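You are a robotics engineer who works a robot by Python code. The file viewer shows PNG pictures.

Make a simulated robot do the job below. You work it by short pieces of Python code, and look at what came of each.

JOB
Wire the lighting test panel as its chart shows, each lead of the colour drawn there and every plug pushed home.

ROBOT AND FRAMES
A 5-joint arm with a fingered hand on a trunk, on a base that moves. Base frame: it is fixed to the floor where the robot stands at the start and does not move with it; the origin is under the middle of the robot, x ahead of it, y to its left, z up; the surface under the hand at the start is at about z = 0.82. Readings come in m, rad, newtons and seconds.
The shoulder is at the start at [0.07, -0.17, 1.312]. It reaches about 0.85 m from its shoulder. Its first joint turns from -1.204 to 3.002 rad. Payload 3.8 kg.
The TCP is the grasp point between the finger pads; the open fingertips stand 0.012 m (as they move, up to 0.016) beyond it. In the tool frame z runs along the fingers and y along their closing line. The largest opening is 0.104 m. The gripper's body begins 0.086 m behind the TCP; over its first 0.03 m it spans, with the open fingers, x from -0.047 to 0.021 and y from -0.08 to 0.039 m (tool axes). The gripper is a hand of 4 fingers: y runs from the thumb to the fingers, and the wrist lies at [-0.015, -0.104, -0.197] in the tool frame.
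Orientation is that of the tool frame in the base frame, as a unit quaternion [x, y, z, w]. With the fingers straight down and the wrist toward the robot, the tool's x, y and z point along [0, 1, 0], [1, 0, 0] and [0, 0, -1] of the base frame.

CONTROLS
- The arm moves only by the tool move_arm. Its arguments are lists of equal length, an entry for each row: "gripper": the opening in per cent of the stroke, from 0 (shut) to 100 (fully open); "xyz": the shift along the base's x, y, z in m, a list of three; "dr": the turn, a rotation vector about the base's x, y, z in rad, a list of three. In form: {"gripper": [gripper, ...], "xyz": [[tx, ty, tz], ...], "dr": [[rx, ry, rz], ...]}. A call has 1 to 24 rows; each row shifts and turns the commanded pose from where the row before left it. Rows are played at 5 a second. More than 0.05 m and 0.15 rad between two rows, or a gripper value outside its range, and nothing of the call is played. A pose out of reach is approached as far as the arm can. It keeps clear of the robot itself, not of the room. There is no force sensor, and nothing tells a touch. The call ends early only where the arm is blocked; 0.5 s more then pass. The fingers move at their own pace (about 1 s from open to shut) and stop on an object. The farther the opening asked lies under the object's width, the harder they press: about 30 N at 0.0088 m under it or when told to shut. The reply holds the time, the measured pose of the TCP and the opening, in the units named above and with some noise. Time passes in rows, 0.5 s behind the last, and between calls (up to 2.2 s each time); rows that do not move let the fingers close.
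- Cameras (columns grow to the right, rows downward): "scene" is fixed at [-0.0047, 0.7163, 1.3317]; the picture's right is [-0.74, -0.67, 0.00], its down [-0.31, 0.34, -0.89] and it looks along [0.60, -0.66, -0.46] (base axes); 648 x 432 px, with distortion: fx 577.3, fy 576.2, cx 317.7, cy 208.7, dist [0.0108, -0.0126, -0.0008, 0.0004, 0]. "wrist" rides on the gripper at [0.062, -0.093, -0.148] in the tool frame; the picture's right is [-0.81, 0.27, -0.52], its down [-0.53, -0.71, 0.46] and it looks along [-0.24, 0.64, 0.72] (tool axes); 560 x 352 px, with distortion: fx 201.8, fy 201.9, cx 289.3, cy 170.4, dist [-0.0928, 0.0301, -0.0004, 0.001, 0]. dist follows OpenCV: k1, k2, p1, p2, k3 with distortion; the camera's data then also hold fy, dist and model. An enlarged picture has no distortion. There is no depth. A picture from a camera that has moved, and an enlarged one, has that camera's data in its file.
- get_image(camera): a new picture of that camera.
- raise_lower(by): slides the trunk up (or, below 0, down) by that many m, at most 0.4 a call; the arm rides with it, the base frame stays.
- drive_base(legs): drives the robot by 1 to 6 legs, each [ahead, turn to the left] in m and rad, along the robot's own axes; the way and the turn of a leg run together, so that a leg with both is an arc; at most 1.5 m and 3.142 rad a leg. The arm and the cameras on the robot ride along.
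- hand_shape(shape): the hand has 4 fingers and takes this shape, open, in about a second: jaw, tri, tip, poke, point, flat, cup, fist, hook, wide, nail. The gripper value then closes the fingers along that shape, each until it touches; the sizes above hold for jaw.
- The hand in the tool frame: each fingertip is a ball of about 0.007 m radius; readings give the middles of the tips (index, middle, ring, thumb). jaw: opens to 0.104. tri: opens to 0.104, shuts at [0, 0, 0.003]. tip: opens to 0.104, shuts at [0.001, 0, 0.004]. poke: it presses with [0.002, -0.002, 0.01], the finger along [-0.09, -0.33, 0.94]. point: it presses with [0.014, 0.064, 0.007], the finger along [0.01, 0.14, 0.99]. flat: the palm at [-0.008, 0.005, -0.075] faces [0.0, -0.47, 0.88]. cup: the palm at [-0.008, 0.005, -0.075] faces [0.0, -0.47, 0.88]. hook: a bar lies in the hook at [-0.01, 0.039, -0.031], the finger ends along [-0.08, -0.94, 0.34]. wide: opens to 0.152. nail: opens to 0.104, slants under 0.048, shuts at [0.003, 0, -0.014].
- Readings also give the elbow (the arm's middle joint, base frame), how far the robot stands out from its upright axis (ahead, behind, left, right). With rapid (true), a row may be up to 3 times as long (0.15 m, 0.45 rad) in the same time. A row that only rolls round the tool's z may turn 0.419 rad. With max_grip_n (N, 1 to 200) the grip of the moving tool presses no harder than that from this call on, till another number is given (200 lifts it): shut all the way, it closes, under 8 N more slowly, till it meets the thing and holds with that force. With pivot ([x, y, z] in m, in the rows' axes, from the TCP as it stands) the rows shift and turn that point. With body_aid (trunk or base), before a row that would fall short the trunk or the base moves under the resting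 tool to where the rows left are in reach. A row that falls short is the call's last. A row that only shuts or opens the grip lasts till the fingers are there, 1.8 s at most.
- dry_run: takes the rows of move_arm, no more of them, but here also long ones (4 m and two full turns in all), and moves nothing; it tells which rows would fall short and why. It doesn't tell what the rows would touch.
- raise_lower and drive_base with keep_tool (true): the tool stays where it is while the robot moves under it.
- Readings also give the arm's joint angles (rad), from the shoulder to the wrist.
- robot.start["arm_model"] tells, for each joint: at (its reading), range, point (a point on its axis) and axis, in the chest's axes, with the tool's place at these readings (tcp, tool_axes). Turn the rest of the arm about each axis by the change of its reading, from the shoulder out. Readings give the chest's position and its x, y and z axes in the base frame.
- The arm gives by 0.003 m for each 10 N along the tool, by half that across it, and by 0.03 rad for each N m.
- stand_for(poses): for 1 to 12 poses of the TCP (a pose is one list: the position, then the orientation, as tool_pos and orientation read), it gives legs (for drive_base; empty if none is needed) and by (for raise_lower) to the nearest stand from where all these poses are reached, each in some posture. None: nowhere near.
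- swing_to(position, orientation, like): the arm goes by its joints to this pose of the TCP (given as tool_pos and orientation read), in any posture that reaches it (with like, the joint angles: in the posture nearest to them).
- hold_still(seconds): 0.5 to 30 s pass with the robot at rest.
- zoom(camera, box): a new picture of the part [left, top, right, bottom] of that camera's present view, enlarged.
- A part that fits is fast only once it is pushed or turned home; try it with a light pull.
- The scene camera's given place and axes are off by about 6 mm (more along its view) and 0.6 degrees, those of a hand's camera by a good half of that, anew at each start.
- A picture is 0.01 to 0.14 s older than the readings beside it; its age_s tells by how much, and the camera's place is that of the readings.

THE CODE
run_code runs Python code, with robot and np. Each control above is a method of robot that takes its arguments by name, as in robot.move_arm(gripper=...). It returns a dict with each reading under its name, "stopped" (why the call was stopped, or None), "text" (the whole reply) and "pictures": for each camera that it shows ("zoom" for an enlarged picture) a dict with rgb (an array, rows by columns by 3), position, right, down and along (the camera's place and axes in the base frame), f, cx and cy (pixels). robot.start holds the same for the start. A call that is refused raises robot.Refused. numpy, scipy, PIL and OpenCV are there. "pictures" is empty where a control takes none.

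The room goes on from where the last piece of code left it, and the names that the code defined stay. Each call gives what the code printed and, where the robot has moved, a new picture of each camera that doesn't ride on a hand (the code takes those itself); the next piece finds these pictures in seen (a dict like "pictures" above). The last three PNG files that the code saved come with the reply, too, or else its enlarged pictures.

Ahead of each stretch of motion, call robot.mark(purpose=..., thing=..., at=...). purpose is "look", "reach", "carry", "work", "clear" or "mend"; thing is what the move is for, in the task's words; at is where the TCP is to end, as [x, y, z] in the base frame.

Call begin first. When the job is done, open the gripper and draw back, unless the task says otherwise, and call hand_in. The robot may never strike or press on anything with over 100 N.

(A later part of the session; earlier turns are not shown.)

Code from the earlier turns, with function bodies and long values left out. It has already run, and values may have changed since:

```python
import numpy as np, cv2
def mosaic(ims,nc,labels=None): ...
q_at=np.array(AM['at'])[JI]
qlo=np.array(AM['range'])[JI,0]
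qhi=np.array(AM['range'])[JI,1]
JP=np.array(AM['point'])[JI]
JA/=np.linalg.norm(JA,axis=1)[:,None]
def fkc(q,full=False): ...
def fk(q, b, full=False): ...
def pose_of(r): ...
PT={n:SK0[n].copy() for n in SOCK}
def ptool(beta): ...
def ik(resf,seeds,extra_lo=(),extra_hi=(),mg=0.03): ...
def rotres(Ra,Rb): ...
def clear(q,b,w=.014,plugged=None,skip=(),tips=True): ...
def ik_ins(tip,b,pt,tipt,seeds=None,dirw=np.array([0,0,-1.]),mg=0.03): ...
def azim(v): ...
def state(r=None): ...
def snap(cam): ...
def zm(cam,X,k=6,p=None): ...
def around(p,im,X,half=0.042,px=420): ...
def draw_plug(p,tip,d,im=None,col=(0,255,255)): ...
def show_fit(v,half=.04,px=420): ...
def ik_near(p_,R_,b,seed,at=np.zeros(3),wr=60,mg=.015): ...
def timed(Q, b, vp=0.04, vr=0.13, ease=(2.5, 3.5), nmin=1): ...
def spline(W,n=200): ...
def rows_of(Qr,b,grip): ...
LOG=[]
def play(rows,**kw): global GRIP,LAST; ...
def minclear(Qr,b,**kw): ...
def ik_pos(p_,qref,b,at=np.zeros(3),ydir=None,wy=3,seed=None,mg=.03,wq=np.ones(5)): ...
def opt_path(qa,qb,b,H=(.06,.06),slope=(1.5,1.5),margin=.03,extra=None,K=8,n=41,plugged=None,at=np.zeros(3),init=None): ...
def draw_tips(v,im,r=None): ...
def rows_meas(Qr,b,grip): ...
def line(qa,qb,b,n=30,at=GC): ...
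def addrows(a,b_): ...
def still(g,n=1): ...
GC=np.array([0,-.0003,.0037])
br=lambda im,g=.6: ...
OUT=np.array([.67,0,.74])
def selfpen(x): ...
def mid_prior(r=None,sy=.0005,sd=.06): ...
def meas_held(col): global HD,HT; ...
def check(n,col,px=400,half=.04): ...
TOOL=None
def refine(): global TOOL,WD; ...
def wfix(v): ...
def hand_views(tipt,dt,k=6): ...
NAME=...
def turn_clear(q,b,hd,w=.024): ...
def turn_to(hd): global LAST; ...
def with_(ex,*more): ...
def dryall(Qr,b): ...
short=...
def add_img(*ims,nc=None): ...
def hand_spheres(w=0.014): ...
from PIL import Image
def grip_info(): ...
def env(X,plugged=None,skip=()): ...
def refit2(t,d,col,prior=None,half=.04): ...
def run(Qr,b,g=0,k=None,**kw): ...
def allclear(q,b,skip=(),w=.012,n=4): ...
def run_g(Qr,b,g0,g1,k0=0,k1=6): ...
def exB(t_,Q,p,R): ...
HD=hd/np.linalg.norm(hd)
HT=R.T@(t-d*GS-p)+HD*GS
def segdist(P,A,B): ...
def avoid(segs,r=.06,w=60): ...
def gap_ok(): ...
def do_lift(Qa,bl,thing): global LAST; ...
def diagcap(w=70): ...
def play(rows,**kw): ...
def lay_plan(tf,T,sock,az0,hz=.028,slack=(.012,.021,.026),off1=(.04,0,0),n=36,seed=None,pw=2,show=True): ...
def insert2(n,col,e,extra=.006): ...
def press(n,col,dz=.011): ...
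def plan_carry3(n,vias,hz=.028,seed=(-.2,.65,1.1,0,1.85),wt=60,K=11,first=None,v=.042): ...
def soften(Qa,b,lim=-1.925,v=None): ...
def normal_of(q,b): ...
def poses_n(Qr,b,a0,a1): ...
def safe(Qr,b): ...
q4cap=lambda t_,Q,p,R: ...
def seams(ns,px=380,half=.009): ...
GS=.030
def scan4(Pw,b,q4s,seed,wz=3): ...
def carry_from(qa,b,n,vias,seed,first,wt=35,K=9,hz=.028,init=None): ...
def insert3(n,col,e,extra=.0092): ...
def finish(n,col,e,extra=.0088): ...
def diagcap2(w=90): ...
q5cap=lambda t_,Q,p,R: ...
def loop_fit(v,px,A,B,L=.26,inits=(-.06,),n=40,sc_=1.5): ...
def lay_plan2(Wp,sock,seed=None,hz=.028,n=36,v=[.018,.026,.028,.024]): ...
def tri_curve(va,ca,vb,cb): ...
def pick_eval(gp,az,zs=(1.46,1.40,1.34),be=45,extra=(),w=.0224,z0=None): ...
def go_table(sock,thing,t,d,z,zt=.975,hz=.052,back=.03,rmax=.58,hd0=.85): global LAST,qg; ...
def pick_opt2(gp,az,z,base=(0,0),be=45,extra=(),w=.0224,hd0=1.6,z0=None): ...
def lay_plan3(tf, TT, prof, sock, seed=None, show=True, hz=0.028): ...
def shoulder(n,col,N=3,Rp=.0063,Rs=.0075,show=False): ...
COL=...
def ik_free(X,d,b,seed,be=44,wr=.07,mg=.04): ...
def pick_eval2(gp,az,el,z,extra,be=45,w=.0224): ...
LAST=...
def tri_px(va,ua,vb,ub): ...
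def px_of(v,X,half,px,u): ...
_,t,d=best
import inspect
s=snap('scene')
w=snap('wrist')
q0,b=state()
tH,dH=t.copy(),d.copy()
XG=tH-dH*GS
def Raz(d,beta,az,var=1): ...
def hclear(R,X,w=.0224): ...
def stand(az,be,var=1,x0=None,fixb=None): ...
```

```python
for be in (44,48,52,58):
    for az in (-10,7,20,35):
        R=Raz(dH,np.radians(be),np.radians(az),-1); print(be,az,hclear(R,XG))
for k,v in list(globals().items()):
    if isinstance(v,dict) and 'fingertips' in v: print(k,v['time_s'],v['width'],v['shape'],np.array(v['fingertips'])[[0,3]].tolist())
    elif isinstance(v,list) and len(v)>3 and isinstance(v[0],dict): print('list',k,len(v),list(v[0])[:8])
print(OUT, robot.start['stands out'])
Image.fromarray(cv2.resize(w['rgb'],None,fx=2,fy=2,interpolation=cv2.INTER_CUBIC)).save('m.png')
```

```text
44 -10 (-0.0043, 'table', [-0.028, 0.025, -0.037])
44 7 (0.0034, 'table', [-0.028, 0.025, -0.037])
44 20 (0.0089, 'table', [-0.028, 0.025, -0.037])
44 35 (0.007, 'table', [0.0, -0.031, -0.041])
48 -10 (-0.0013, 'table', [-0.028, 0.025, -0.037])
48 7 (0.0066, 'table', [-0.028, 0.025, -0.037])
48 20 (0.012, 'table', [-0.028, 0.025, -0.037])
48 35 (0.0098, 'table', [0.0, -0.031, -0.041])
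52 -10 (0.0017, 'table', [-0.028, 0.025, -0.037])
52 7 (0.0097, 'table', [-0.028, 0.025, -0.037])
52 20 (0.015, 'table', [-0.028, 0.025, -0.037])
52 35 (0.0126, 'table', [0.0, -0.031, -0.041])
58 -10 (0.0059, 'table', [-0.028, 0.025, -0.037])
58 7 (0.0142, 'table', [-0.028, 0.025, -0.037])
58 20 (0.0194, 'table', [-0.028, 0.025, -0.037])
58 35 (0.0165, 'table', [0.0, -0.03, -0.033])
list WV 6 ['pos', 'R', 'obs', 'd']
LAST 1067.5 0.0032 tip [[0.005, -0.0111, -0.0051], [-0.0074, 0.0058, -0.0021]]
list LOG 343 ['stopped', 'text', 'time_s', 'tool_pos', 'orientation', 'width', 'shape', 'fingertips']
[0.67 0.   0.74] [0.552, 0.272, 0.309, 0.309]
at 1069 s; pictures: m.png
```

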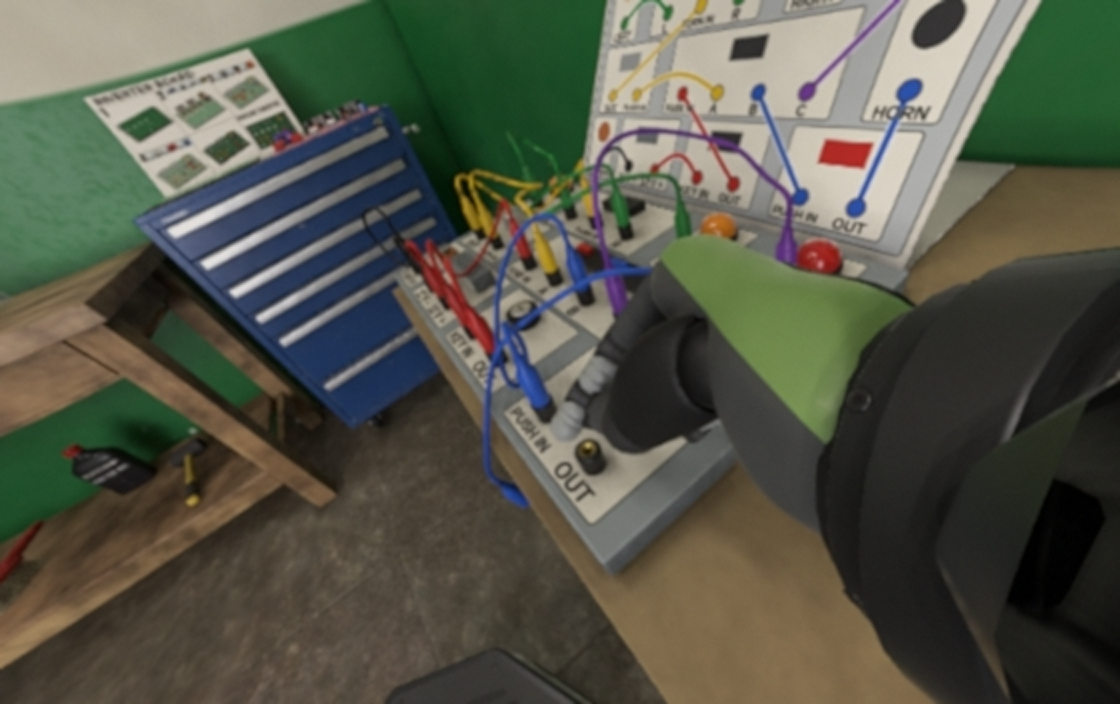

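```python
prev=None
for r in LOG[-130:]:
    ft=np.array(r['fingertips'])*1000; i,t_=ft[0],ft[3]; gp=np.linalg.norm(i-t_)
    key=(np.round(gp/1.5),np.round((i-t_)[0]/1.5))
    if key!=prev: print(r['time_s'],r['width'],i.round(1),t_.round(1),'gap %.1f'%gp,'mid',((i+t_)/2).round(1),'dOUT %.1f %.1f'%((i-t_)@OUT,(i-t_)@(OUT*[-1,1,1])))
    prev=key
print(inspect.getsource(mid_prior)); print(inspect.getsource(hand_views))
```

```text
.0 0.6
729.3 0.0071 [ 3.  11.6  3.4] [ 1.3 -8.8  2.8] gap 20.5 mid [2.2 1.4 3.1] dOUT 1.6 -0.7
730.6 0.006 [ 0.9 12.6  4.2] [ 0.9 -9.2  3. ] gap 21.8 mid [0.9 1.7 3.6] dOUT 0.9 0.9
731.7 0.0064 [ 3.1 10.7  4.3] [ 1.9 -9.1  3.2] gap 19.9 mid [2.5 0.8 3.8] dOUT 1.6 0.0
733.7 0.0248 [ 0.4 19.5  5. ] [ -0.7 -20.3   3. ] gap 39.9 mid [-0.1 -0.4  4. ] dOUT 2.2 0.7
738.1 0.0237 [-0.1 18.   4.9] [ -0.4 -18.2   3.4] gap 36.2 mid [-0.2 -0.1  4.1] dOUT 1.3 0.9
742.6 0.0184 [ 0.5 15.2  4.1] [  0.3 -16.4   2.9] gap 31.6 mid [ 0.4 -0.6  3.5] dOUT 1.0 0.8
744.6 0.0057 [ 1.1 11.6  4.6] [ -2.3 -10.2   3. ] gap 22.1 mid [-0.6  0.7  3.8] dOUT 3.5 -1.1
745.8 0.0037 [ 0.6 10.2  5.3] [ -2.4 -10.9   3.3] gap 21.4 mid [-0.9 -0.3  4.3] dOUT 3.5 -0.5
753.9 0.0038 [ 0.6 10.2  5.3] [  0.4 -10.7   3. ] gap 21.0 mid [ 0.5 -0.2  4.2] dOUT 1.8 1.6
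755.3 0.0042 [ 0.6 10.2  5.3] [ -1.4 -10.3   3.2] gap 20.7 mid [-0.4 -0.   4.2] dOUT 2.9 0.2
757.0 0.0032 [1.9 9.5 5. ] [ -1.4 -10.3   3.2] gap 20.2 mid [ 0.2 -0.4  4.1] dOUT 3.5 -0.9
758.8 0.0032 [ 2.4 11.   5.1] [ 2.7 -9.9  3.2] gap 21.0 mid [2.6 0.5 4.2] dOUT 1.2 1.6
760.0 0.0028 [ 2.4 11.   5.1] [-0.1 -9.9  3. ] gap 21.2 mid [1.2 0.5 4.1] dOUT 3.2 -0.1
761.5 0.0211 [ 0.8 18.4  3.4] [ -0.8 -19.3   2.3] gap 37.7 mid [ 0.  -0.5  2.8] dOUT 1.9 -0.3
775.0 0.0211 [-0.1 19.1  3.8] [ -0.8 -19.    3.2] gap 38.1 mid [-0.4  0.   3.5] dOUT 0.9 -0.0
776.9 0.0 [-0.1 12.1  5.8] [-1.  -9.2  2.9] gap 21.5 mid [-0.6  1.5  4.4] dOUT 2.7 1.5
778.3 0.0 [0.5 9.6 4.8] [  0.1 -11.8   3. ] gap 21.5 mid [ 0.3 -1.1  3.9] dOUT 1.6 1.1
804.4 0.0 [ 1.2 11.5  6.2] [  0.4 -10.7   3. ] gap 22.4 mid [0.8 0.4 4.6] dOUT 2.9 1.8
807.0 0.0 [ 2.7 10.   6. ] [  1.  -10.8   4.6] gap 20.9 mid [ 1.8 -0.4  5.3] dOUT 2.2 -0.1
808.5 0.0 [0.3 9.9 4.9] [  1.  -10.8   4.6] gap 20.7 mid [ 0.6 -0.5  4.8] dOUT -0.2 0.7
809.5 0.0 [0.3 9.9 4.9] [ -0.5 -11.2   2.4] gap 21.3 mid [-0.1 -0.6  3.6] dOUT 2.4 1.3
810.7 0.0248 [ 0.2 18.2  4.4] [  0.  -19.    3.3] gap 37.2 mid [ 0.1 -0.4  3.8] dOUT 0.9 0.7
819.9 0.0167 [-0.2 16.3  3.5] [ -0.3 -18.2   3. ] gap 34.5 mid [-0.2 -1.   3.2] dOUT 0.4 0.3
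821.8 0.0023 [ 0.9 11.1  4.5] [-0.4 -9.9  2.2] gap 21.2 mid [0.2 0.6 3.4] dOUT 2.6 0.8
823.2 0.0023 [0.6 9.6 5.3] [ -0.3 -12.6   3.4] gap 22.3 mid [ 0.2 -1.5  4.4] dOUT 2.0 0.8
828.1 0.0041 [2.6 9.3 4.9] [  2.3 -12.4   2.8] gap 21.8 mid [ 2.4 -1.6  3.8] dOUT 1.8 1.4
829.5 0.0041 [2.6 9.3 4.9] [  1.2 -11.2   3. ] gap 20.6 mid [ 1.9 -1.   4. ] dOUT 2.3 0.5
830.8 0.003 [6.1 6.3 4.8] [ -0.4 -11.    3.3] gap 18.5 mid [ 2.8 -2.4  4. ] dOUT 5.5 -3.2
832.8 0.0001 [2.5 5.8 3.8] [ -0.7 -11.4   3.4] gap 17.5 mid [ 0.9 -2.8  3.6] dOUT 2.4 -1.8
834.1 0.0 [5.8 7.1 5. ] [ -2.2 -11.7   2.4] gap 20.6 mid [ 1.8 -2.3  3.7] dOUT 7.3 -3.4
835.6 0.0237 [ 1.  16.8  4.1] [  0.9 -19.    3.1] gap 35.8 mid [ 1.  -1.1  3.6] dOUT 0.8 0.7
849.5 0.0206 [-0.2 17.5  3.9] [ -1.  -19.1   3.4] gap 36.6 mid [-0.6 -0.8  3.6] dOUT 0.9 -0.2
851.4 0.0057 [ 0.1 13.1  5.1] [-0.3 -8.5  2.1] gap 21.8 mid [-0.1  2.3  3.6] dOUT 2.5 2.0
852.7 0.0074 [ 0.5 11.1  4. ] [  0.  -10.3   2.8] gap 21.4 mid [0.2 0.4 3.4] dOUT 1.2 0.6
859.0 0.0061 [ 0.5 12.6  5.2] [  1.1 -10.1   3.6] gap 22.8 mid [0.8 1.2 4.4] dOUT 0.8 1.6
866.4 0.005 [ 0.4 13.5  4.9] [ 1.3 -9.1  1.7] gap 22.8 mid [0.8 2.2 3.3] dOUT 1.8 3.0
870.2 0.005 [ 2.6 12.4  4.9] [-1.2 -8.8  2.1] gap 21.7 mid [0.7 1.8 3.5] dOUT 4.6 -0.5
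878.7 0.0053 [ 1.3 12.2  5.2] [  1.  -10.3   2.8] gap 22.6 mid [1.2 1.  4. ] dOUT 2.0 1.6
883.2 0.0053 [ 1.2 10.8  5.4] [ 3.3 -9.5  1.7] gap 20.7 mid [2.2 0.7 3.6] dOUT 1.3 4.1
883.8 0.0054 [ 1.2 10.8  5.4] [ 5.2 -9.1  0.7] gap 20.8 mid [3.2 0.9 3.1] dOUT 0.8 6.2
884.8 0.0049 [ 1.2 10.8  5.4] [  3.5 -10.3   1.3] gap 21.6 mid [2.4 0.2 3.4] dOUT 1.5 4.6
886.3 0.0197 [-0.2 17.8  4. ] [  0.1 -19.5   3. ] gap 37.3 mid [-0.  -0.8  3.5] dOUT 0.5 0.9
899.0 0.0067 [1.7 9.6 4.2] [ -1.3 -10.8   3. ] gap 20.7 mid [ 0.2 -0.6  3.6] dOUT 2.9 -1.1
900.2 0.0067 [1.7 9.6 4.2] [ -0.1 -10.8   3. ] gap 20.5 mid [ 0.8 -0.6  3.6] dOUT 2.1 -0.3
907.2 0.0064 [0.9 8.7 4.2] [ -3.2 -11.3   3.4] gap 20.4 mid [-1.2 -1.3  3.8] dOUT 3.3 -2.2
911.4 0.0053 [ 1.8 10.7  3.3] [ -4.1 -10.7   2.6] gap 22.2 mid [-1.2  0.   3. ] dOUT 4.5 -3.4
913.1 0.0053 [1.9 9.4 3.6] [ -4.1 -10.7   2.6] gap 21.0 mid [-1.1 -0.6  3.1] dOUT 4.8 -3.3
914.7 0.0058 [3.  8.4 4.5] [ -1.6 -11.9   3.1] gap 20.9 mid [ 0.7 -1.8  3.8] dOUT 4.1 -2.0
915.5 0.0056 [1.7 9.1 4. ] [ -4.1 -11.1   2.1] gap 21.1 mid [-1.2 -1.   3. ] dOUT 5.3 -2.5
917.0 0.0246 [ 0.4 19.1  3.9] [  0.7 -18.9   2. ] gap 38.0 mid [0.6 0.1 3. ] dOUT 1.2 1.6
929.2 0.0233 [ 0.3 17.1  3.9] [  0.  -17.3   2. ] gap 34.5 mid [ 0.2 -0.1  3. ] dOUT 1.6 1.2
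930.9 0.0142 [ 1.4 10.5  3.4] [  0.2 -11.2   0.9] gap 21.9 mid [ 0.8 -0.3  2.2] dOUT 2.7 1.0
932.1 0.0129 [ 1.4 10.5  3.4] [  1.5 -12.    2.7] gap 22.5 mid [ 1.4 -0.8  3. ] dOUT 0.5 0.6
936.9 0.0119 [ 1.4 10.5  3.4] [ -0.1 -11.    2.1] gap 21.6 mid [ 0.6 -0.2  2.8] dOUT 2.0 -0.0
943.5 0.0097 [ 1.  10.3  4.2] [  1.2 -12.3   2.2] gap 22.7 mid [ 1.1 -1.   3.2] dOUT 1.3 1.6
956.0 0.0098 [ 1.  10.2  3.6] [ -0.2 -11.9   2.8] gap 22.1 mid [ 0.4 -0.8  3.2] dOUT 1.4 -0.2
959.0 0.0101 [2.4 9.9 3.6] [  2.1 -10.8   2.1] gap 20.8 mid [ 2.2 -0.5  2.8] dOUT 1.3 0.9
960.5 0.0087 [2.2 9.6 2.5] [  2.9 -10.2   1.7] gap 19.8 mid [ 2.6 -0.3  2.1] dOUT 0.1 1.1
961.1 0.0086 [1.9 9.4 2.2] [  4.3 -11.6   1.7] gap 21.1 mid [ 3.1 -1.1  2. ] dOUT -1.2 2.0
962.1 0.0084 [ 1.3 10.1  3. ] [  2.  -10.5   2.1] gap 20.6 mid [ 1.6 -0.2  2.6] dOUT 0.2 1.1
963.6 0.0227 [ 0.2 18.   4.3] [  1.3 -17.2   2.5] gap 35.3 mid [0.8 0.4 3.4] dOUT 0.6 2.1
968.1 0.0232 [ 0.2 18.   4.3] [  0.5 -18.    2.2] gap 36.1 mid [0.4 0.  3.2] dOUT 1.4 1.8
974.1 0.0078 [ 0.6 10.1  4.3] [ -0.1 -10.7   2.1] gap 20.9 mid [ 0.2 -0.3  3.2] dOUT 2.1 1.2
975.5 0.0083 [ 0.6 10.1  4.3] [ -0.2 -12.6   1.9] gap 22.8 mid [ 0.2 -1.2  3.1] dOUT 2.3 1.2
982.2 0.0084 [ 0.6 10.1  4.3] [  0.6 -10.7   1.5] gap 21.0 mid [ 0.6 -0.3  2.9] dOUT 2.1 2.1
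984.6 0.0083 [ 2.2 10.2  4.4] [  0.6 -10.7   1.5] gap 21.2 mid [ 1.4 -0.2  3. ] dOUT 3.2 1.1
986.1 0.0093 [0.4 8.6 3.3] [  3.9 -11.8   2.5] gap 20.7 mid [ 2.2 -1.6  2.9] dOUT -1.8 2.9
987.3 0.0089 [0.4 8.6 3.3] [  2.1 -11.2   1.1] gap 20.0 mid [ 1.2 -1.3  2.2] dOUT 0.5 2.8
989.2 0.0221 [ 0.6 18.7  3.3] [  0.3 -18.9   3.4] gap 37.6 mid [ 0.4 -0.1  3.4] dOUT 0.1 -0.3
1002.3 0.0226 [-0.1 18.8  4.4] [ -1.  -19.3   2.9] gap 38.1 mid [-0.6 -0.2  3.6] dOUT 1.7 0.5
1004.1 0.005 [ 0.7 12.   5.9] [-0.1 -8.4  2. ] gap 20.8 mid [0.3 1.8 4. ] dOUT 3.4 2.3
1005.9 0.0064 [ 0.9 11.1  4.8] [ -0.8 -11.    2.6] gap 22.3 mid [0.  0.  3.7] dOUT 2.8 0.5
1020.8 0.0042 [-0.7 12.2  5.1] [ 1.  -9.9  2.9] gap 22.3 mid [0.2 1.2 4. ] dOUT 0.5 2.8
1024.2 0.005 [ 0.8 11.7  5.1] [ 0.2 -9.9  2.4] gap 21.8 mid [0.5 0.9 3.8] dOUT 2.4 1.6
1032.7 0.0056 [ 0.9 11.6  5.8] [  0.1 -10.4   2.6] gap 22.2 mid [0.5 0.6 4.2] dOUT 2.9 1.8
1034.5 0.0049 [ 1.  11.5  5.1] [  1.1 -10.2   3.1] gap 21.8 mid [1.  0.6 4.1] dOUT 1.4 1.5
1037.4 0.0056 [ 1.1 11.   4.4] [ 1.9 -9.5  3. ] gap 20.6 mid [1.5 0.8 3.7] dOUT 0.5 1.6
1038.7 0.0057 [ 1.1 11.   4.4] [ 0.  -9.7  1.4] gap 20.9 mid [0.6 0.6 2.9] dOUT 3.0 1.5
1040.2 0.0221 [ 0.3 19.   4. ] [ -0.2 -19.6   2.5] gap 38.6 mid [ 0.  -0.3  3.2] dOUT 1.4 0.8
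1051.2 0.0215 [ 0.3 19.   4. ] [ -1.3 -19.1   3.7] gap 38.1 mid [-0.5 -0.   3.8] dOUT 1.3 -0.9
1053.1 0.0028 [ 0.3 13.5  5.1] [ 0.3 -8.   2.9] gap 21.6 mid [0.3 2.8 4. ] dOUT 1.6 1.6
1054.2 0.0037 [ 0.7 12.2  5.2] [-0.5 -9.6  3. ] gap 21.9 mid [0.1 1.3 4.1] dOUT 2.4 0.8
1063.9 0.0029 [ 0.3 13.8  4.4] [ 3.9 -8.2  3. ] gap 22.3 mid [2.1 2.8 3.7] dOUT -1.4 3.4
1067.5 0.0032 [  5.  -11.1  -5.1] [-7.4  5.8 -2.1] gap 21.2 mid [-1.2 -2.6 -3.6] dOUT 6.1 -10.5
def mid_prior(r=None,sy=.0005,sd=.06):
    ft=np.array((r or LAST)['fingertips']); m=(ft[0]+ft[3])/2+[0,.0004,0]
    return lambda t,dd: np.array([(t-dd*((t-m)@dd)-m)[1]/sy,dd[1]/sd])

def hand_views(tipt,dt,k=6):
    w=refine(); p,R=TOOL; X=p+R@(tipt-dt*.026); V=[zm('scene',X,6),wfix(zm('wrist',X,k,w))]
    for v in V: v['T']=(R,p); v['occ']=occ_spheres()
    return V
at 1069 s; pictures: none, as the robot has not moved
```

```python
def stand2(az,be,z):
    R_=Raz(dH,np.radians(be),np.radians(az),-1)
    def f(x):
        bb=np.array([0,0,x[5],z]); p,R=fk(x[:5],bb); return np.r_[(p+R@GC-XG)*3000,rotres(R,R_)*300]
    return ik(f,[np.r_[-.6,.2,1.4,.3,-1,1.1],np.r_[-.2,.2,.8,.5,-1,1.]],[-1],[2],mg=.05)
hdm=ptool(np.radians(47))*[-1,1,1]; htm=GC+hdm*GS
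for az in (20,26,32):
  for z in (1.30,1.36,1.42,1.475):
    o=stand2(az,47,z); bb=np.array([0,0,o.x[5],z]); q=o.x[:5]
    oi=ik_ins(PT['POUT']-[0,0,.0134],bb,hdm,htm,[q,np.array([-.5,.5,1.7,0,-1.])],mg=.05); ou=ik_ins(np.array([.41,.07,.99]),bb,hdm,htm,[oi.x],mg=.05)
    print(az,z,'hd %.3f'%bb[2],'c %.1f'%o.cost,q.round(2),'| ins %.1f'%oi.cost,oi.x.round(2),'az',round(azim(fk(oi.x,bb)[1][:,2])),clear(oi.x,bb,.012,skip=['POUT'])[:2],'| up %.1f'%ou.cost,ou.x.round(2))
```

```text
20 1.3 hd 1.000 c 0.0 [-0.74  0.25  1.81  0.03 -1.01] | ins 228.7 [-1.1   1.45  1.72  0.74 -0.5 ] az 77 (0.0043, 'button') | up 2747.8 [-1.1   2.14  1.57  1.36 -0.6 ]
20 1.36 hd 1.034 c 0.0 [-0.64  0.2   1.53  0.22 -1.03] | ins 0.0 [-1.06  1.12  1.77  0.48 -0.5 ] az 55 (0.0237, 'panel') | up 1666.8 [-1.1   1.88  1.66  1.1  -0.52]
20 1.42 hd 1.067 c 0.0 [-0.51  0.17  1.18  0.43 -1.05] | ins 0.0 [-0.91  0.74  1.69  0.29 -0.55] az 34 (0.0237, 'panel') | up 713.2 [-1.1   1.56  1.76  0.79 -0.49]
20 1.475 hd 1.101 c 0.0 [-0.3   0.14  0.69  0.71 -1.06] | ins 0.0 [-0.79  0.54  1.49  0.32 -0.61] az 26 (0.0237, 'panel') | up 72.1 [-1.1   1.28  1.81  0.55 -0.52]
26 1.3 hd 1.061 c 0.0 [-0.78  0.33  1.81  0.08 -0.97] | ins 610.8 [-1.1   1.38  1.65  0.81 -0.51] az 78 (-0.0037, 'button') | up 4020.7 [-1.1   2.04  1.53  1.39 -0.57]
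26 1.36 hd 1.110 c 0.0 [-0.69  0.27  1.52  0.26 -0.99] | ins 9.2 [-1.1   1.14  1.67  0.63 -0.55] az 64 (0.0206, 'panel') | up 2974.2 [-1.1   1.75  1.59  1.15 -0.51]
26 1.42 hd 1.156 c 0.0 [-0.55  0.22  1.17  0.47 -1.01] | ins 0.0 [-0.98  0.8   1.6   0.47 -0.56] az 44 (0.0237, 'panel') | up 1717.9 [-1.1   1.44  1.66  0.87 -0.51]
26 1.475 hd 1.203 c 0.0 [-0.34  0.19  0.67  0.76 -1.03] | ins 0.0 [-0.85  0.6   1.4   0.48 -0.6 ] az 35 (0.0237, 'panel') | up 570.0 [-1.1   1.18  1.69  0.67 -0.54]
32 1.3 hd 1.119 c 0.0 [-0.83  0.4   1.79  0.13 -0.93] | ins 1080.6 [-1.1   1.31  1.57  0.88 -0.52] az 79 (-0.0092, 'button') | up 5395.3 [-1.1   1.94  1.48  1.43 -0.55]
32 1.36 hd 1.184 c 0.0 [-0.73  0.33  1.51  0.31 -0.96] | ins 149.9 [-1.1   1.08  1.58  0.72 -0.57] az 67 (0.0112, 'panel') | up 4441.3 [-1.1   1.64  1.51  1.22 -0.51]
32 1.42 hd 1.243 c 0.0 [-0.59  0.27  1.15  0.52 -0.99] | ins 0.0 [-1.03  0.83  1.5   0.62 -0.59] az 53 (0.0237, 'panel') | up 2905.6 [-1.1   1.33  1.54  0.98 -0.53]
32 1.475 hd 1.304 c 0.0 [-0.37  0.22  0.62  0.82 -1.  ] | ins 0.0 [-0.9   0.62  1.3   0.64 -0.61] az 43 (0.0237, 'panel') | up 1336.6 [-1.1   1.09  1.55  0.82 -0.58]
at 1069 s; pictures: none, as the robot has not moved
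```

```python
o=stand2(18,48,1.4748); bb=np.array([0.0005,0.0004,o.x[5],1.4748]); qg=o.x[:5]; print(bb,qg.round(2),allclear(qg,bb,w=.0224))
pg,Rg=fk(qg,bb); qh=ik_near(pg-Rg[:,2]*.045,Rg,bb,qg); print(qh.round(2),fk(qh,bb)[0].round(3),np.degrees(np.linalg.norm(rotres(fk(qh,bb)[1],Rg))),allclear(qh,bb,w=.0224,n=2))
q0,b=state(); print('turn',turn_clear(q0,b,bb[2],.012), fk(q0,bb)[0].round(3))
Q=opt_path(q0,qh,bb,H=(.02,.0),slope=(.8,.0),margin=.045,extra=with_(short,lambda t,Q,p,R:selfpen(Q)*60))
Qr=timed(Q,bb,.045,.145,(2,3)); print(len(Qr),minclear(Qr,bb,w=.0224))
for q in Qr[::2]:
    p,R,pts=fk(q,bb,True); print(q.round(2),p.round(3),'wrist',pts[4].round(2),clear(q,bb,.0224))
print('roll axis in tool',(fkc(q_at)[1].T@JA[4]).round(3), (fkc(q_at)[1].T@(JP[4]-fkc(q_at)[0])).round(3))
```

```text
[0.0005 0.0004 1.06   1.4748] [-0.27  0.12  0.67  0.73 -1.09] [(0.0107, 'table', [-0.028, 0.025, -0.037]), (0.0316, 'PIN', [0.0, -0.018, 0.003]), (0.0422, 'panel', [-0.028, 0.025, -0.037]), (0.0436, 'KOUT', [0.001, 0.018, 0.004])]
[-0.45  0.09  0.95  0.62 -1.12] [0.337 0.095 0.775] 1.2371102902037814 [(0.0257, 'table', [0.0, -0.018, 0.003]), (0.0628, 'panel', [0.0, -0.018, 0.003])]
turn (0.0236, 'POUT', [0.0, -0.013, 0.003]) [ 0.426 -0.098  0.889]
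20 (19, 20, (0.0257, 'table', [0.0, -0.018, 0.003]))
[-0.76  0.65  0.9   0.95  1.6 ] [ 0.426 -0.098  0.889] wrist [ 0.42 -0.24  0.97] (0.0584, 'table', [0.0, -0.018, 0.003])
[-0.75  0.61  0.93  0.96  1.44] [ 0.41  -0.087  0.883] wrist [ 0.4  -0.23  0.97] (0.0514, 'table', [0.0, -0.018, 0.003])
[-0.75  0.53  0.97  0.99  1.1 ] [ 0.378 -0.064  0.873] wrist [ 0.37 -0.21  0.95] (0.0459, 'table', [0.0, -0.018, 0.003])
[-0.73  0.44  1.    0.99  0.75] [ 0.351 -0.038  0.86 ] wrist [ 0.33 -0.19  0.94] (0.0468, 'table', [0.001, 0.018, 0.004])
[-0.69  0.34  1.02  0.96  0.4 ] [ 0.333 -0.011  0.842] wrist [ 0.3  -0.16  0.92] (0.0466, 'table', [0.001, 0.018, 0.004])
[-0.65  0.26  1.02  0.91  0.06] [0.324 0.015 0.823] wrist [ 0.27 -0.12  0.91] (0.0467, 'table', [0.001, 0.018, 0.004])
[-0.6   0.19  1.01  0.84 -0.28] [0.321 0.04  0.806] wrist [ 0.26 -0.09  0.9 ] (0.0481, 'table', [0.001, 0.018, 0.004])
[-0.54  0.14  0.99  0.76 -0.59] [0.323 0.062 0.792] wrist [ 0.25 -0.06  0.89] (0.0448, 'table', [0.0, -0.018, 0.003])
[-0.49  0.11  0.97  0.68 -0.9 ] [0.33  0.081 0.782] wrist [ 0.24 -0.03  0.88] (0.0345, 'table', [0.0, -0.018, 0.003])
[-0.45  0.1   0.95  0.62 -1.09] [0.336 0.094 0.776] wrist [ 0.25 -0.01  0.87] (0.0267, 'table', [0.0, -0.018, 0.003])
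roll axis in tool [0.    0.602 0.799] [-0.015 -0.071 -0.153]
at 1069 s; pictures: none, as the robot has not moved
```

```python
robot.mark(purpose='mend',thing='blue plug that slipped and hangs at the table edge',at=[float(x) for x in pg])
turn_to(bb[2]); q0,b=state(); print(b.round(4),q0.round(3))
qg=ik_near(pg,Rg,b,qg); qh=ik_near(pg-Rg[:,2]*.045,Rg,b,qg)
Q=opt_path(q0,qh,b,H=(.02,.0),slope=(.8,.0),margin=.045,extra=with_(short,lambda t,Q,p,R:selfpen(Q)*60))
Qr=timed(Q,b,.045,.14,(2,3)); mc=minclear(Qr,b,w=.0224); print(len(Qr),mc)
if mc[2][0]>.02: print(run_g(Qr,b,21,21)); grip_info()
s=snap('scene'); w=snap('wrist'); Image.fromarray(mosaic([s['rgb'],w['rgb']],2)).save('m.png')
```

```text
t 1070.5 stop None p [ 0.4258 -0.0988  0.8883] w 0.0002 q [-0.759  0.644  0.904  0.946  1.599] b [0.0005 0.0005 1.061  1.4749] model err [ 0.2 -0.8  0.4] [1.4 0.9 1.3]
[0.0005 0.0005 1.061  1.4749] [-0.759  0.644  0.904  0.946  1.599]
20 (19, 20, (0.0256, 'table', [0.0, -0.018, 0.003]))
in reach 20
t 1074.7 stop None p [0.3381 0.0946 0.7748] w 0.0202 q [-0.449  0.096  0.951  0.614 -1.119] b [ 0.     -0.      1.0614  1.4749] model err [ 1.  -0.1 -0.4] [ 3.8  2.1 -3.1]
True
t 1074.7 w 0.0202 [-0.1 18.1  3.1] [ -0.3 -19.3   3.1] gap 37.4 dOUT 0.1
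at 1075 s; pictures: scene, m.png
```

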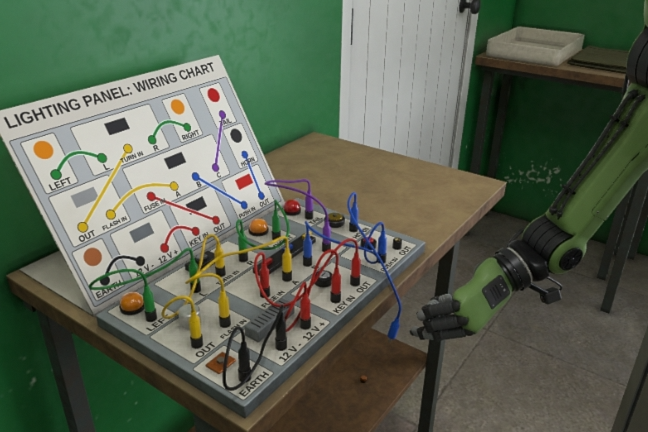

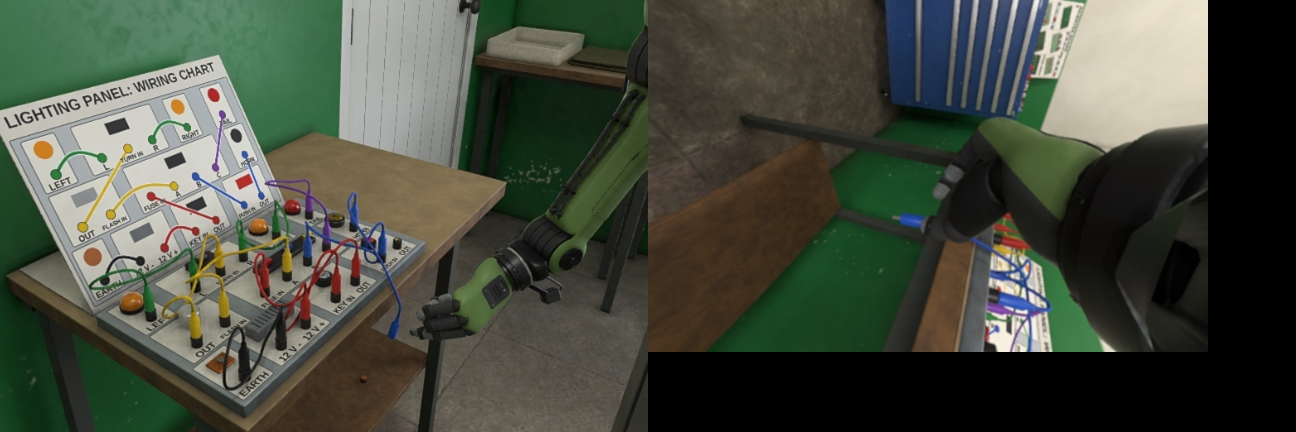

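```python
t2,d2=refit2(tH,dH,'b' if 'b' in [COL['PIN']] else COL['PIN'],half=.06)
p,R=TOOL; print(t2,d2,R.T@d2, 'tool',p)
V=[zm('scene',XG+[-.02,0,.02],4),wfix(zm('wrist',XG+[0,0,.02],3))]
add_img(*[cv2.resize(draw_tips(v,br(v['rgb'],.7)),(600,int(600*v['rgb'].shape[0]/v['rgb'].shape[1]))) for v in V[:1]])
Image.fromarray(mosaic([np.array(Image.open('m.png')),br(V[1]['rgb'],.6)],1)).save('m.png')
```

```text
refine [] cost 0.9 tool-reading mm [-1.4  0.3  0.9]
moved mm [0.2 1.7 2.3] grip pt [-0.2  1.9  2.3] [ 0.1826  0.0296 -0.9827] [(126, 0.12, [-0.0, -0.0]), (76, 0.17, [-0.4, -0.6])]
[0.3814 0.1096 0.7222] [ 0.1826  0.0296 -0.9827] [ 0.7299 -0.0202  0.6832] tool [0.3367 0.0949 0.7757]
at 1075 s; pictures: m.png
```

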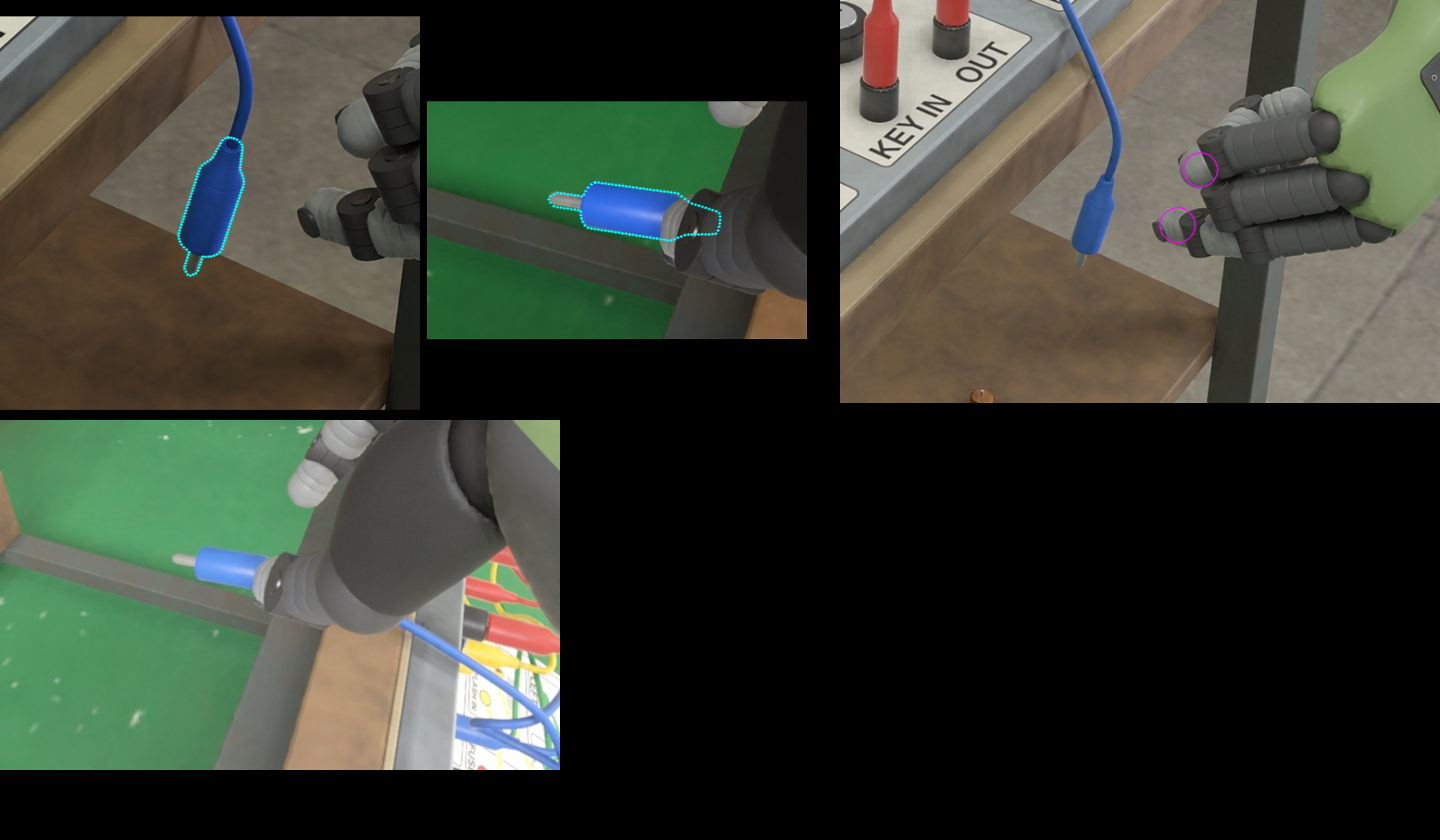

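```python
t,d=t2,d2; q0,b=state(); p0,R0_=fk(q0,b); corr=TOOL[0]-p0*.3-pose_of(LAST)[0]*.7
def outv(R,d):
    o=R[:,2]-d*(R[:,2]@d); return o/np.linalg.norm(o)
X=t-d*GS-outv(R0_,d)*.0010-corr*.5
def f(x):
    p,R=fk(x,b); hd=R.T@d; return np.r_[(p+R@GC-X)*3000,hd[1]*100,(np.arctan2(hd[0],hd[2])-np.radians(47))*60]
o=ik(f,[qg]); qg=o.x; p1,R1=fk(qg,b); print(o.cost,qg.round(3),(R1.T@d).round(3),azim(R1[:,2]),allclear(qg,b,w=.0224,n=2))
qa=ik_near(p1-R1[:,2]*.02,R1,b,qg)
Qr=timed(np.r_[line(q0,qa,b,20),line(qa,qg,b,12)[1:]],b,[.016,.014,.008],.1,(1.5,2)); tx=dryall(Qr,b); print(tx,len(Qr))
def straddle_m(t,d,px=520):
    refine(); p,R=TOOL; g=p+R@GC; c=t-d*GS-g; print('plug - GC: along %.1f y %.1f out %.1f'%(c@d*1000,c@R[:,1]*1000,c@outv(R,d)*1000),'dir in tool',(R.T@d).round(3)); grip_info()
    V=[zm('scene',t-d*.026,6),wfix(zm('wrist',t-d*.026,6))]; Image.fromarray(mosaic([around(v,draw_tips(v,draw_plug(v,t,d,br(v['rgb'],.8))),t-d*.026,.035,px) for v in V],2)).save('m.png'); return c
if 'every row' in tx:
    robot.mark(purpose='mend',thing='regrip of the hanging blue plug',at=[float(x) for x in p1])
    play(rows_meas(Qr,b,21)); c=straddle_m(t,d)
```

```text
2.236192036975688e-25 [-0.292  0.124  0.714  0.685 -1.097] [ 0.731 -0.     0.682] 17.222925191063148 [(0.0117, 'table', [-0.028, 0.025, -0.037]), (0.0329, 'PIN', [0.0, -0.018, 0.003])]
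every row is in reach 7
t 1076.2 stop None p [0.3705 0.1084 0.7539] w 0.0202 q [-0.295  0.12   0.716  0.691 -1.1  ] b [0.0001 0.0002 1.0614 1.4749] model err [ 0.3 -0.1 -0. ] [ 1.4 -0.2  1.4]
refine [] cost 0.3 tool-reading mm [ 0.2 -1.   0.7]
plug - GC: along 1.4 y -0.0 out 2.0 dir in tool [ 0.734 -0.006  0.679]
t 1076.2 w 0.0202 [-0.1 18.1  3.1] [ -0.3 -19.3   3.1] gap 37.4 dOUT 0.1
at 1076 s; pictures: scene, m.png
```

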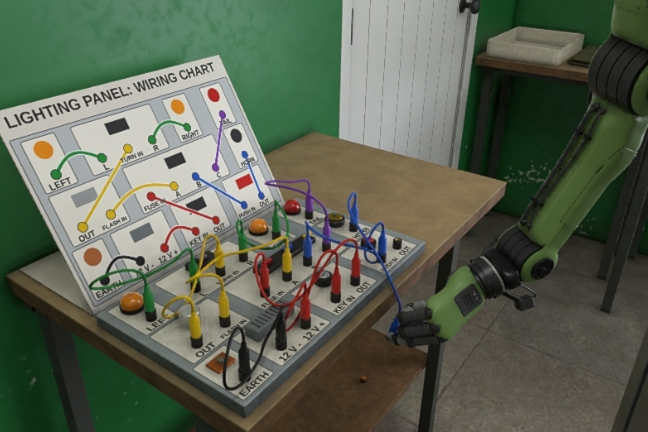

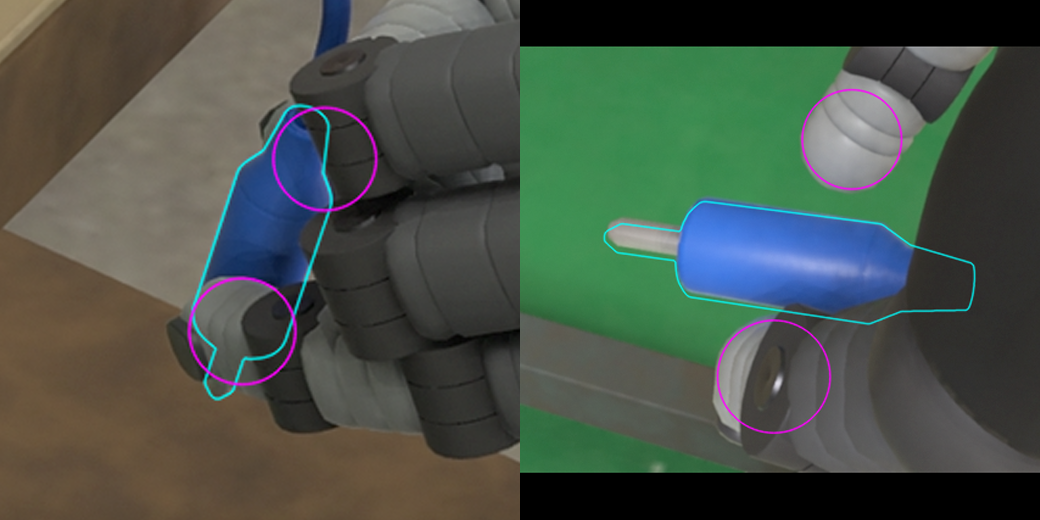

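```python
OUT=np.array([-.68,0,.73])
q0,b=state(); p0,R0_=fk(q0,b); ov=outv(R0_,d); dx=ov*.0008+d*.001+R0_[:,1]*.0003; q1=ik_near(p0+dx,R0_,b,q0)
play(addrows(rows_of(np.array([q0,q1]),b,21),still(0,6)),max_grip_n=20); grip_info()
p,R=pose_of(LAST); hd=R.T@d; hd[1]=0; HD=hd/np.linalg.norm(hd); HT=R.T@(t-d*GS-p)+HD*GS; ft=np.array(LAST['fingertips']); m=(ft[0]+ft[3])/2; HT[1]+=(m-(HT-HD*GS))[1]
def held_m(col,px=480,half=.035):
    V=meas_held(col); c=HT-HD*((HT-GC)@HD); print('   out_GC %.1f'%((c-GC)@outv(np.eye(3),HD)*1000)); Image.fromarray(mosaic([show_fit(v,half,px) for v in V],2)).save('m.png'); return V
if gap_ok():
    q0,b=state(); p0,R0_=fk(q0,b); q1=ik_near(p0+[-.032,-.008,.022],R0_,b,q0)
    play(rows_of(timed(line(q0,q1,b),b,.012,.08,(2,1.5)),b,0)); grip_info()
V=held_m(COL['PIN'])
```

```text
t 1078.3 stop None p [0.372  0.1084 0.7537] w 0.007 q [-0.288  0.12   0.707  0.693 -1.1  ] b [ 0.0001 -0.      1.0614  1.4749] model err [ 0.6 -1.3  0.4] [-1.6 -2.3  0.1]
t 1078.3 w 0.0070 [ 1.8 11.   4.3] [ -1.6 -11.2   2.3] gap 22.5 dOUT -0.9
t 1079.8 stop None p [0.3403 0.1015 0.7752] w 0.0068 q [-0.438  0.093  0.958  0.59  -1.133] b [0.0003 0.0001 1.0614 1.4749] model err [ 0.2 -0.4  0.2] [ 3.4  1.1 -1.4]
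t 1079.8 w 0.0068 [ 1.8 11.   4.3] [  2.  -11.6   3.2] gap 22.6 dOUT 0.9
refine [] cost 0.4 tool-reading mm [-0.2 -0.7  0.6]
held [0.0251 0.0012 0.023 ] [0.7716 0.0199 0.6358] beta -50.5 out 0.1 s 30.1 y 0.9 [(59, 0.09, [-0.4, 0.4]), (67, 0.06, [0.2, -0.2])]
   out_GC -1.1
at 1080 s; pictures: scene, m.png
```

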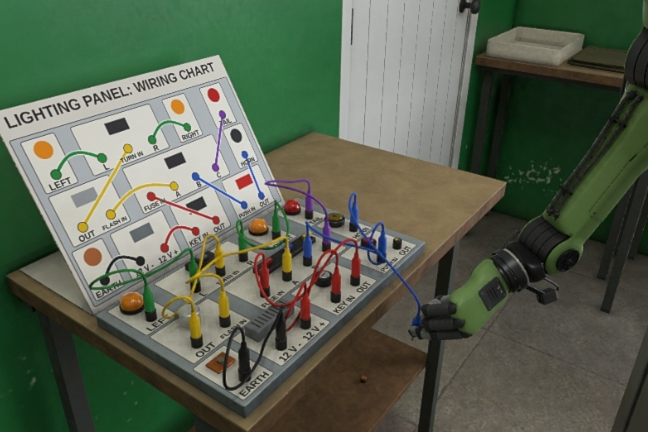

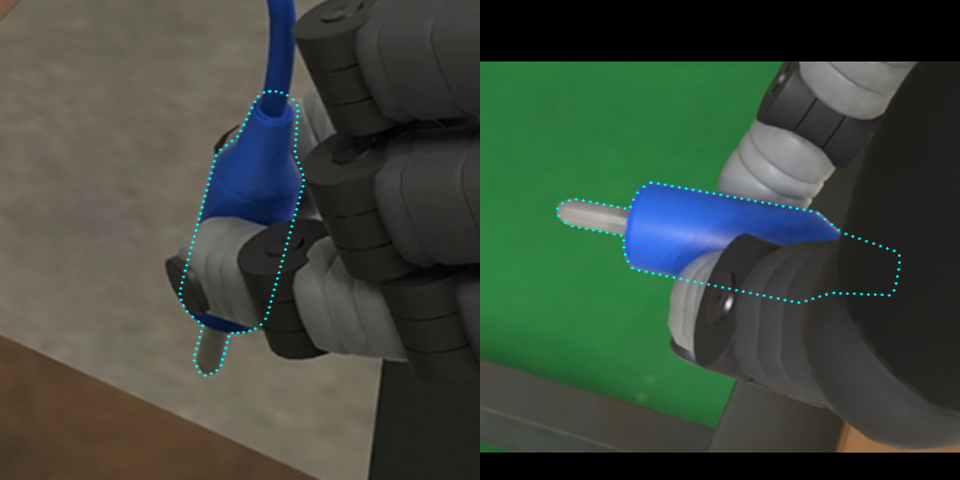

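```python
v=zm('scene',np.array([.45,.075,.875]),5); v2=wfix(zm('wrist',np.array([.43,.08,.88]),3))
Image.fromarray(mosaic([cv2.resize(br(v['rgb'],.7),None,fx=1.4,fy=1.4,interpolation=cv2.INTER_CUBIC),br(v2['rgb'],.8)],2)).save('m.png')
q0,b=state()
for X in ([.345,.10,.87],[.37,.09,.97],[.39,.07,1.0],[.42,.05,1.0],[.435,.031,.95]):
    X=np.array(X); o=ik_ins(X-[0,0,.03],b,HD,HT,[np.array([-.9,.8,1.7,.3,-.6])],mg=.05); q=ik_pos(X,np.array([-.9,.8,1.7,.3,-.6]),b,mg=.08); print(X,round(o.cost,1),o.x.round(2),'| pos only',q.round(2),(fk(q,b)[1]@HD).round(2))
```

```text
[0.345 0.1   0.87 ] 0.0 [-0.73  0.19  1.66  0.1  -0.97] | pos only [-0.72  0.23  1.59  0.22 -0.53] [-0.26  0.24 -0.94]
[0.37 0.09 0.97] 0.0 [-0.93  0.56  2.02 -0.02 -0.75] | pos only [-0.9   0.56  1.84  0.33 -0.55] [-0.14  0.23 -0.96]
[0.39 0.07 1.  ] 0.0 [-1.06  1.04  1.94  0.32 -0.62] | pos only [-1.01  0.89  1.85  0.46 -0.63] [-0.04  0.13 -0.99]
[0.42 0.05 1.  ] 0.0 [-1.08  1.18  1.78  0.54 -0.6 ] | pos only [-1.03  1.03  1.74  0.59 -0.67] [ 0.02  0.1  -0.99]
[0.435 0.031 0.95 ] 0.0 [-0.97  0.86  1.71  0.4  -0.6 ] | pos only [-0.96  0.84  1.73  0.33 -0.61] [ 0.01 -0.03 -1.  ]
at 1080 s; pictures: m.png
```

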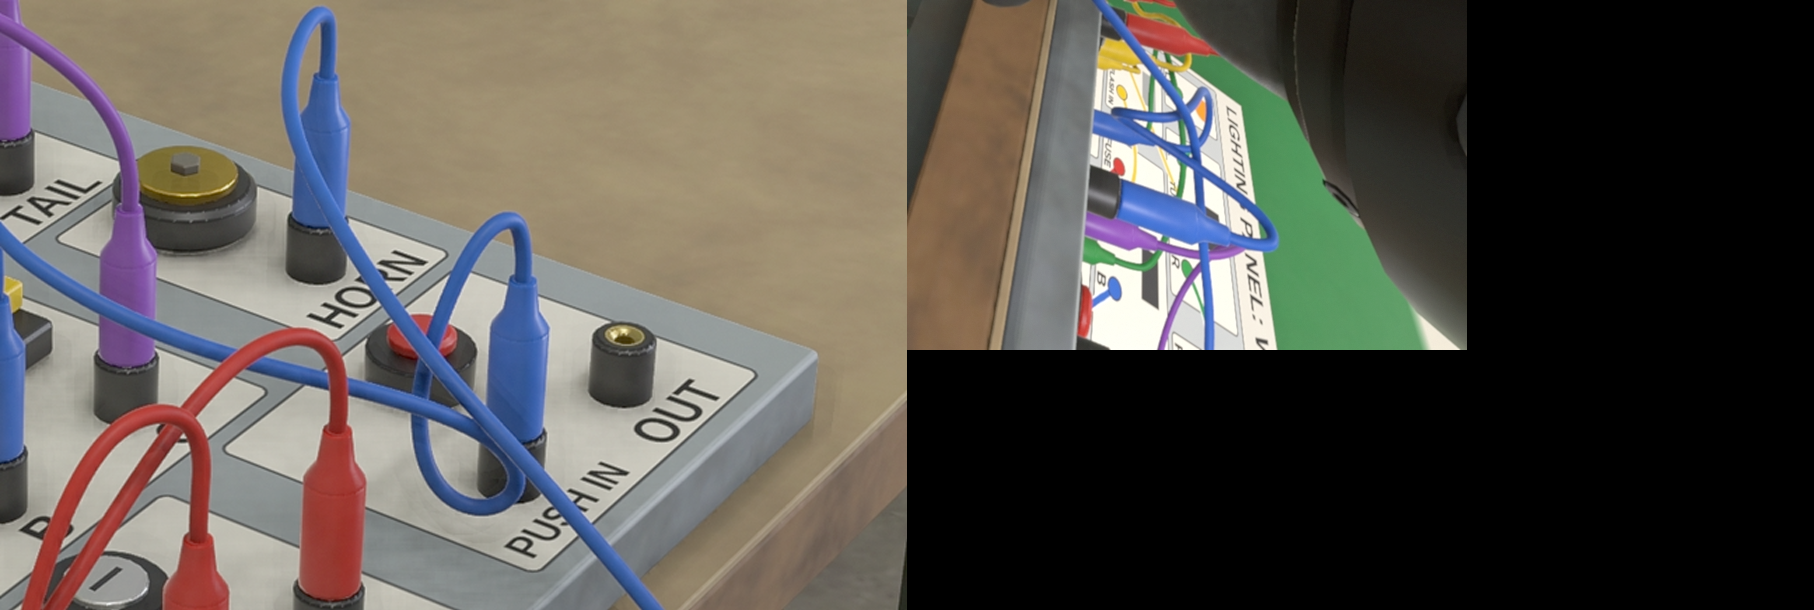

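```python
q0,b=state(); W=[q0]
for X in ([.338,.10,.84],[.362,.085,.935],[.398,.058,.965],[.428,.034,.925]):
    W.append(ik_ins(np.array(X),b,HD,HT,[W[-1]],mg=.05).x)
W.append(ik_ins(PT['POUT']+[0,0,.024],b,HD,HT,[W[-1]],mg=.05).x)
Q=spline(W); Qr=timed(Q,b,[.03,.03,.025,.02],.12,(2,3)); mc=minclear(Qr,b,w=.012); print(len(Qr),mc,selfpen(Qr).max())
for q in Qr[::2]:
    p,R=fk(q,b); tail=p+R@(HT-HD*.055); print(q.round(2),'tip',(p+R@HT).round(3),'dist',np.linalg.norm(tail-PT['HORN']-[0,0,.045]).round(3),'dir',(R@HD).round(2),clear(q,b,.012)[:2])
if mc[2][0]>.015:
    robot.mark(purpose='carry',thing='blue plug to socket '+NAME['POUT'],at=[float(x) for x in fk(Qr[-1],b)[0]])
    ok=run(Qr,b,0); grip_info()
    if ok and gap_ok(): e=check('POUT',COL['PIN'],480)
```

```text
20 (1, 20, (0.0227, 'table', [0.0, -0.013, 0.003])) 0.0
[-0.44  0.09  0.96  0.59 -1.13] tip [0.346 0.104 0.741] dist 0.219 dir [ 0.12  0.03 -0.99] (0.0235, 'table')
[-0.52  0.1   1.16  0.45 -1.1 ] tip [0.339 0.105 0.761] dist 0.215 dir [ 0.08  0.02 -1.  ] (0.0242, 'table')
[-0.68  0.13  1.54  0.18 -1.02] tip [0.336 0.102 0.817] dist 0.199 dir [ 0.02  0.   -1.  ] (0.037, 'table')
[-0.8   0.24  1.82  0.   -0.92] tip [0.343 0.097 0.875] dist 0.189 dir [-0.02 -0.   -1.  ] (0.068, 'PIN')
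[-0.92  0.46  2.   -0.03 -0.8 ] tip [0.359 0.087 0.928] dist 0.188 dir [-0.01 -0.   -1.  ] (0.0795, 'PIN')
[-1.01  0.74  2.01  0.11 -0.71] tip [0.373 0.077 0.955] dist 0.19 dir [ 0.02  0.01 -1.  ] (0.0947, 'PIN')
[-1.07  1.    1.94  0.31 -0.65] tip [0.385 0.067 0.968] dist 0.185 dir [ 0.01  0.01 -1.  ] (0.1026, 'PIN')
[-1.04  0.99  1.8   0.41 -0.6 ] tip [0.417 0.044 0.948] dist 0.146 dir [-0. -0. -1.] (0.0817, 'PIN')
[-0.94  0.79  1.7   0.36 -0.62] tip [0.432 0.03  0.909] dist 0.109 dir [ 0.  0. -1.] (0.0515, 'PIN')
[-0.86  0.66  1.63  0.31 -0.65] tip [0.433 0.031 0.882] dist 0.095 dir [ 0.  0. -1.] (0.0334, 'PIN')
in reach 20
t 1084.7 stop None p [0.4322 0.0286 0.9125] w 0.0065 q [-0.857  0.644  1.627  0.305 -0.641] b [ 0.0002 -0.      1.0614  1.4748] model err [ 0.  -0.3 -0.2] [-0.7  1.2 -0.6]
t 1084.7 w 0.0065 [ 3.  10.5  4. ] [  0.9 -11.4   3.2] gap 22.0 dOUT -0.8
refine ['POUT'] cost 0.9 tool-reading mm [ 1.1 -1.1  0.1]
held [ 0.0242 -0.0005  0.0228] [ 0.7658 -0.0264  0.6426] beta -50.0 out 0.4 s 29.4 y 0.7 [(73, 0.12, [-0.2, 0.3]), (63, 0.04, [0.1, -0.1])]
tip-POUT [ 2.6 -3.2 24.3] dir [ 0.025 -0.037 -0.999] tips [0.003, 0.0105, 0.004] [0.0009, -0.0114, 0.0032]
at 1085 s; pictures: scene, m.png
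```

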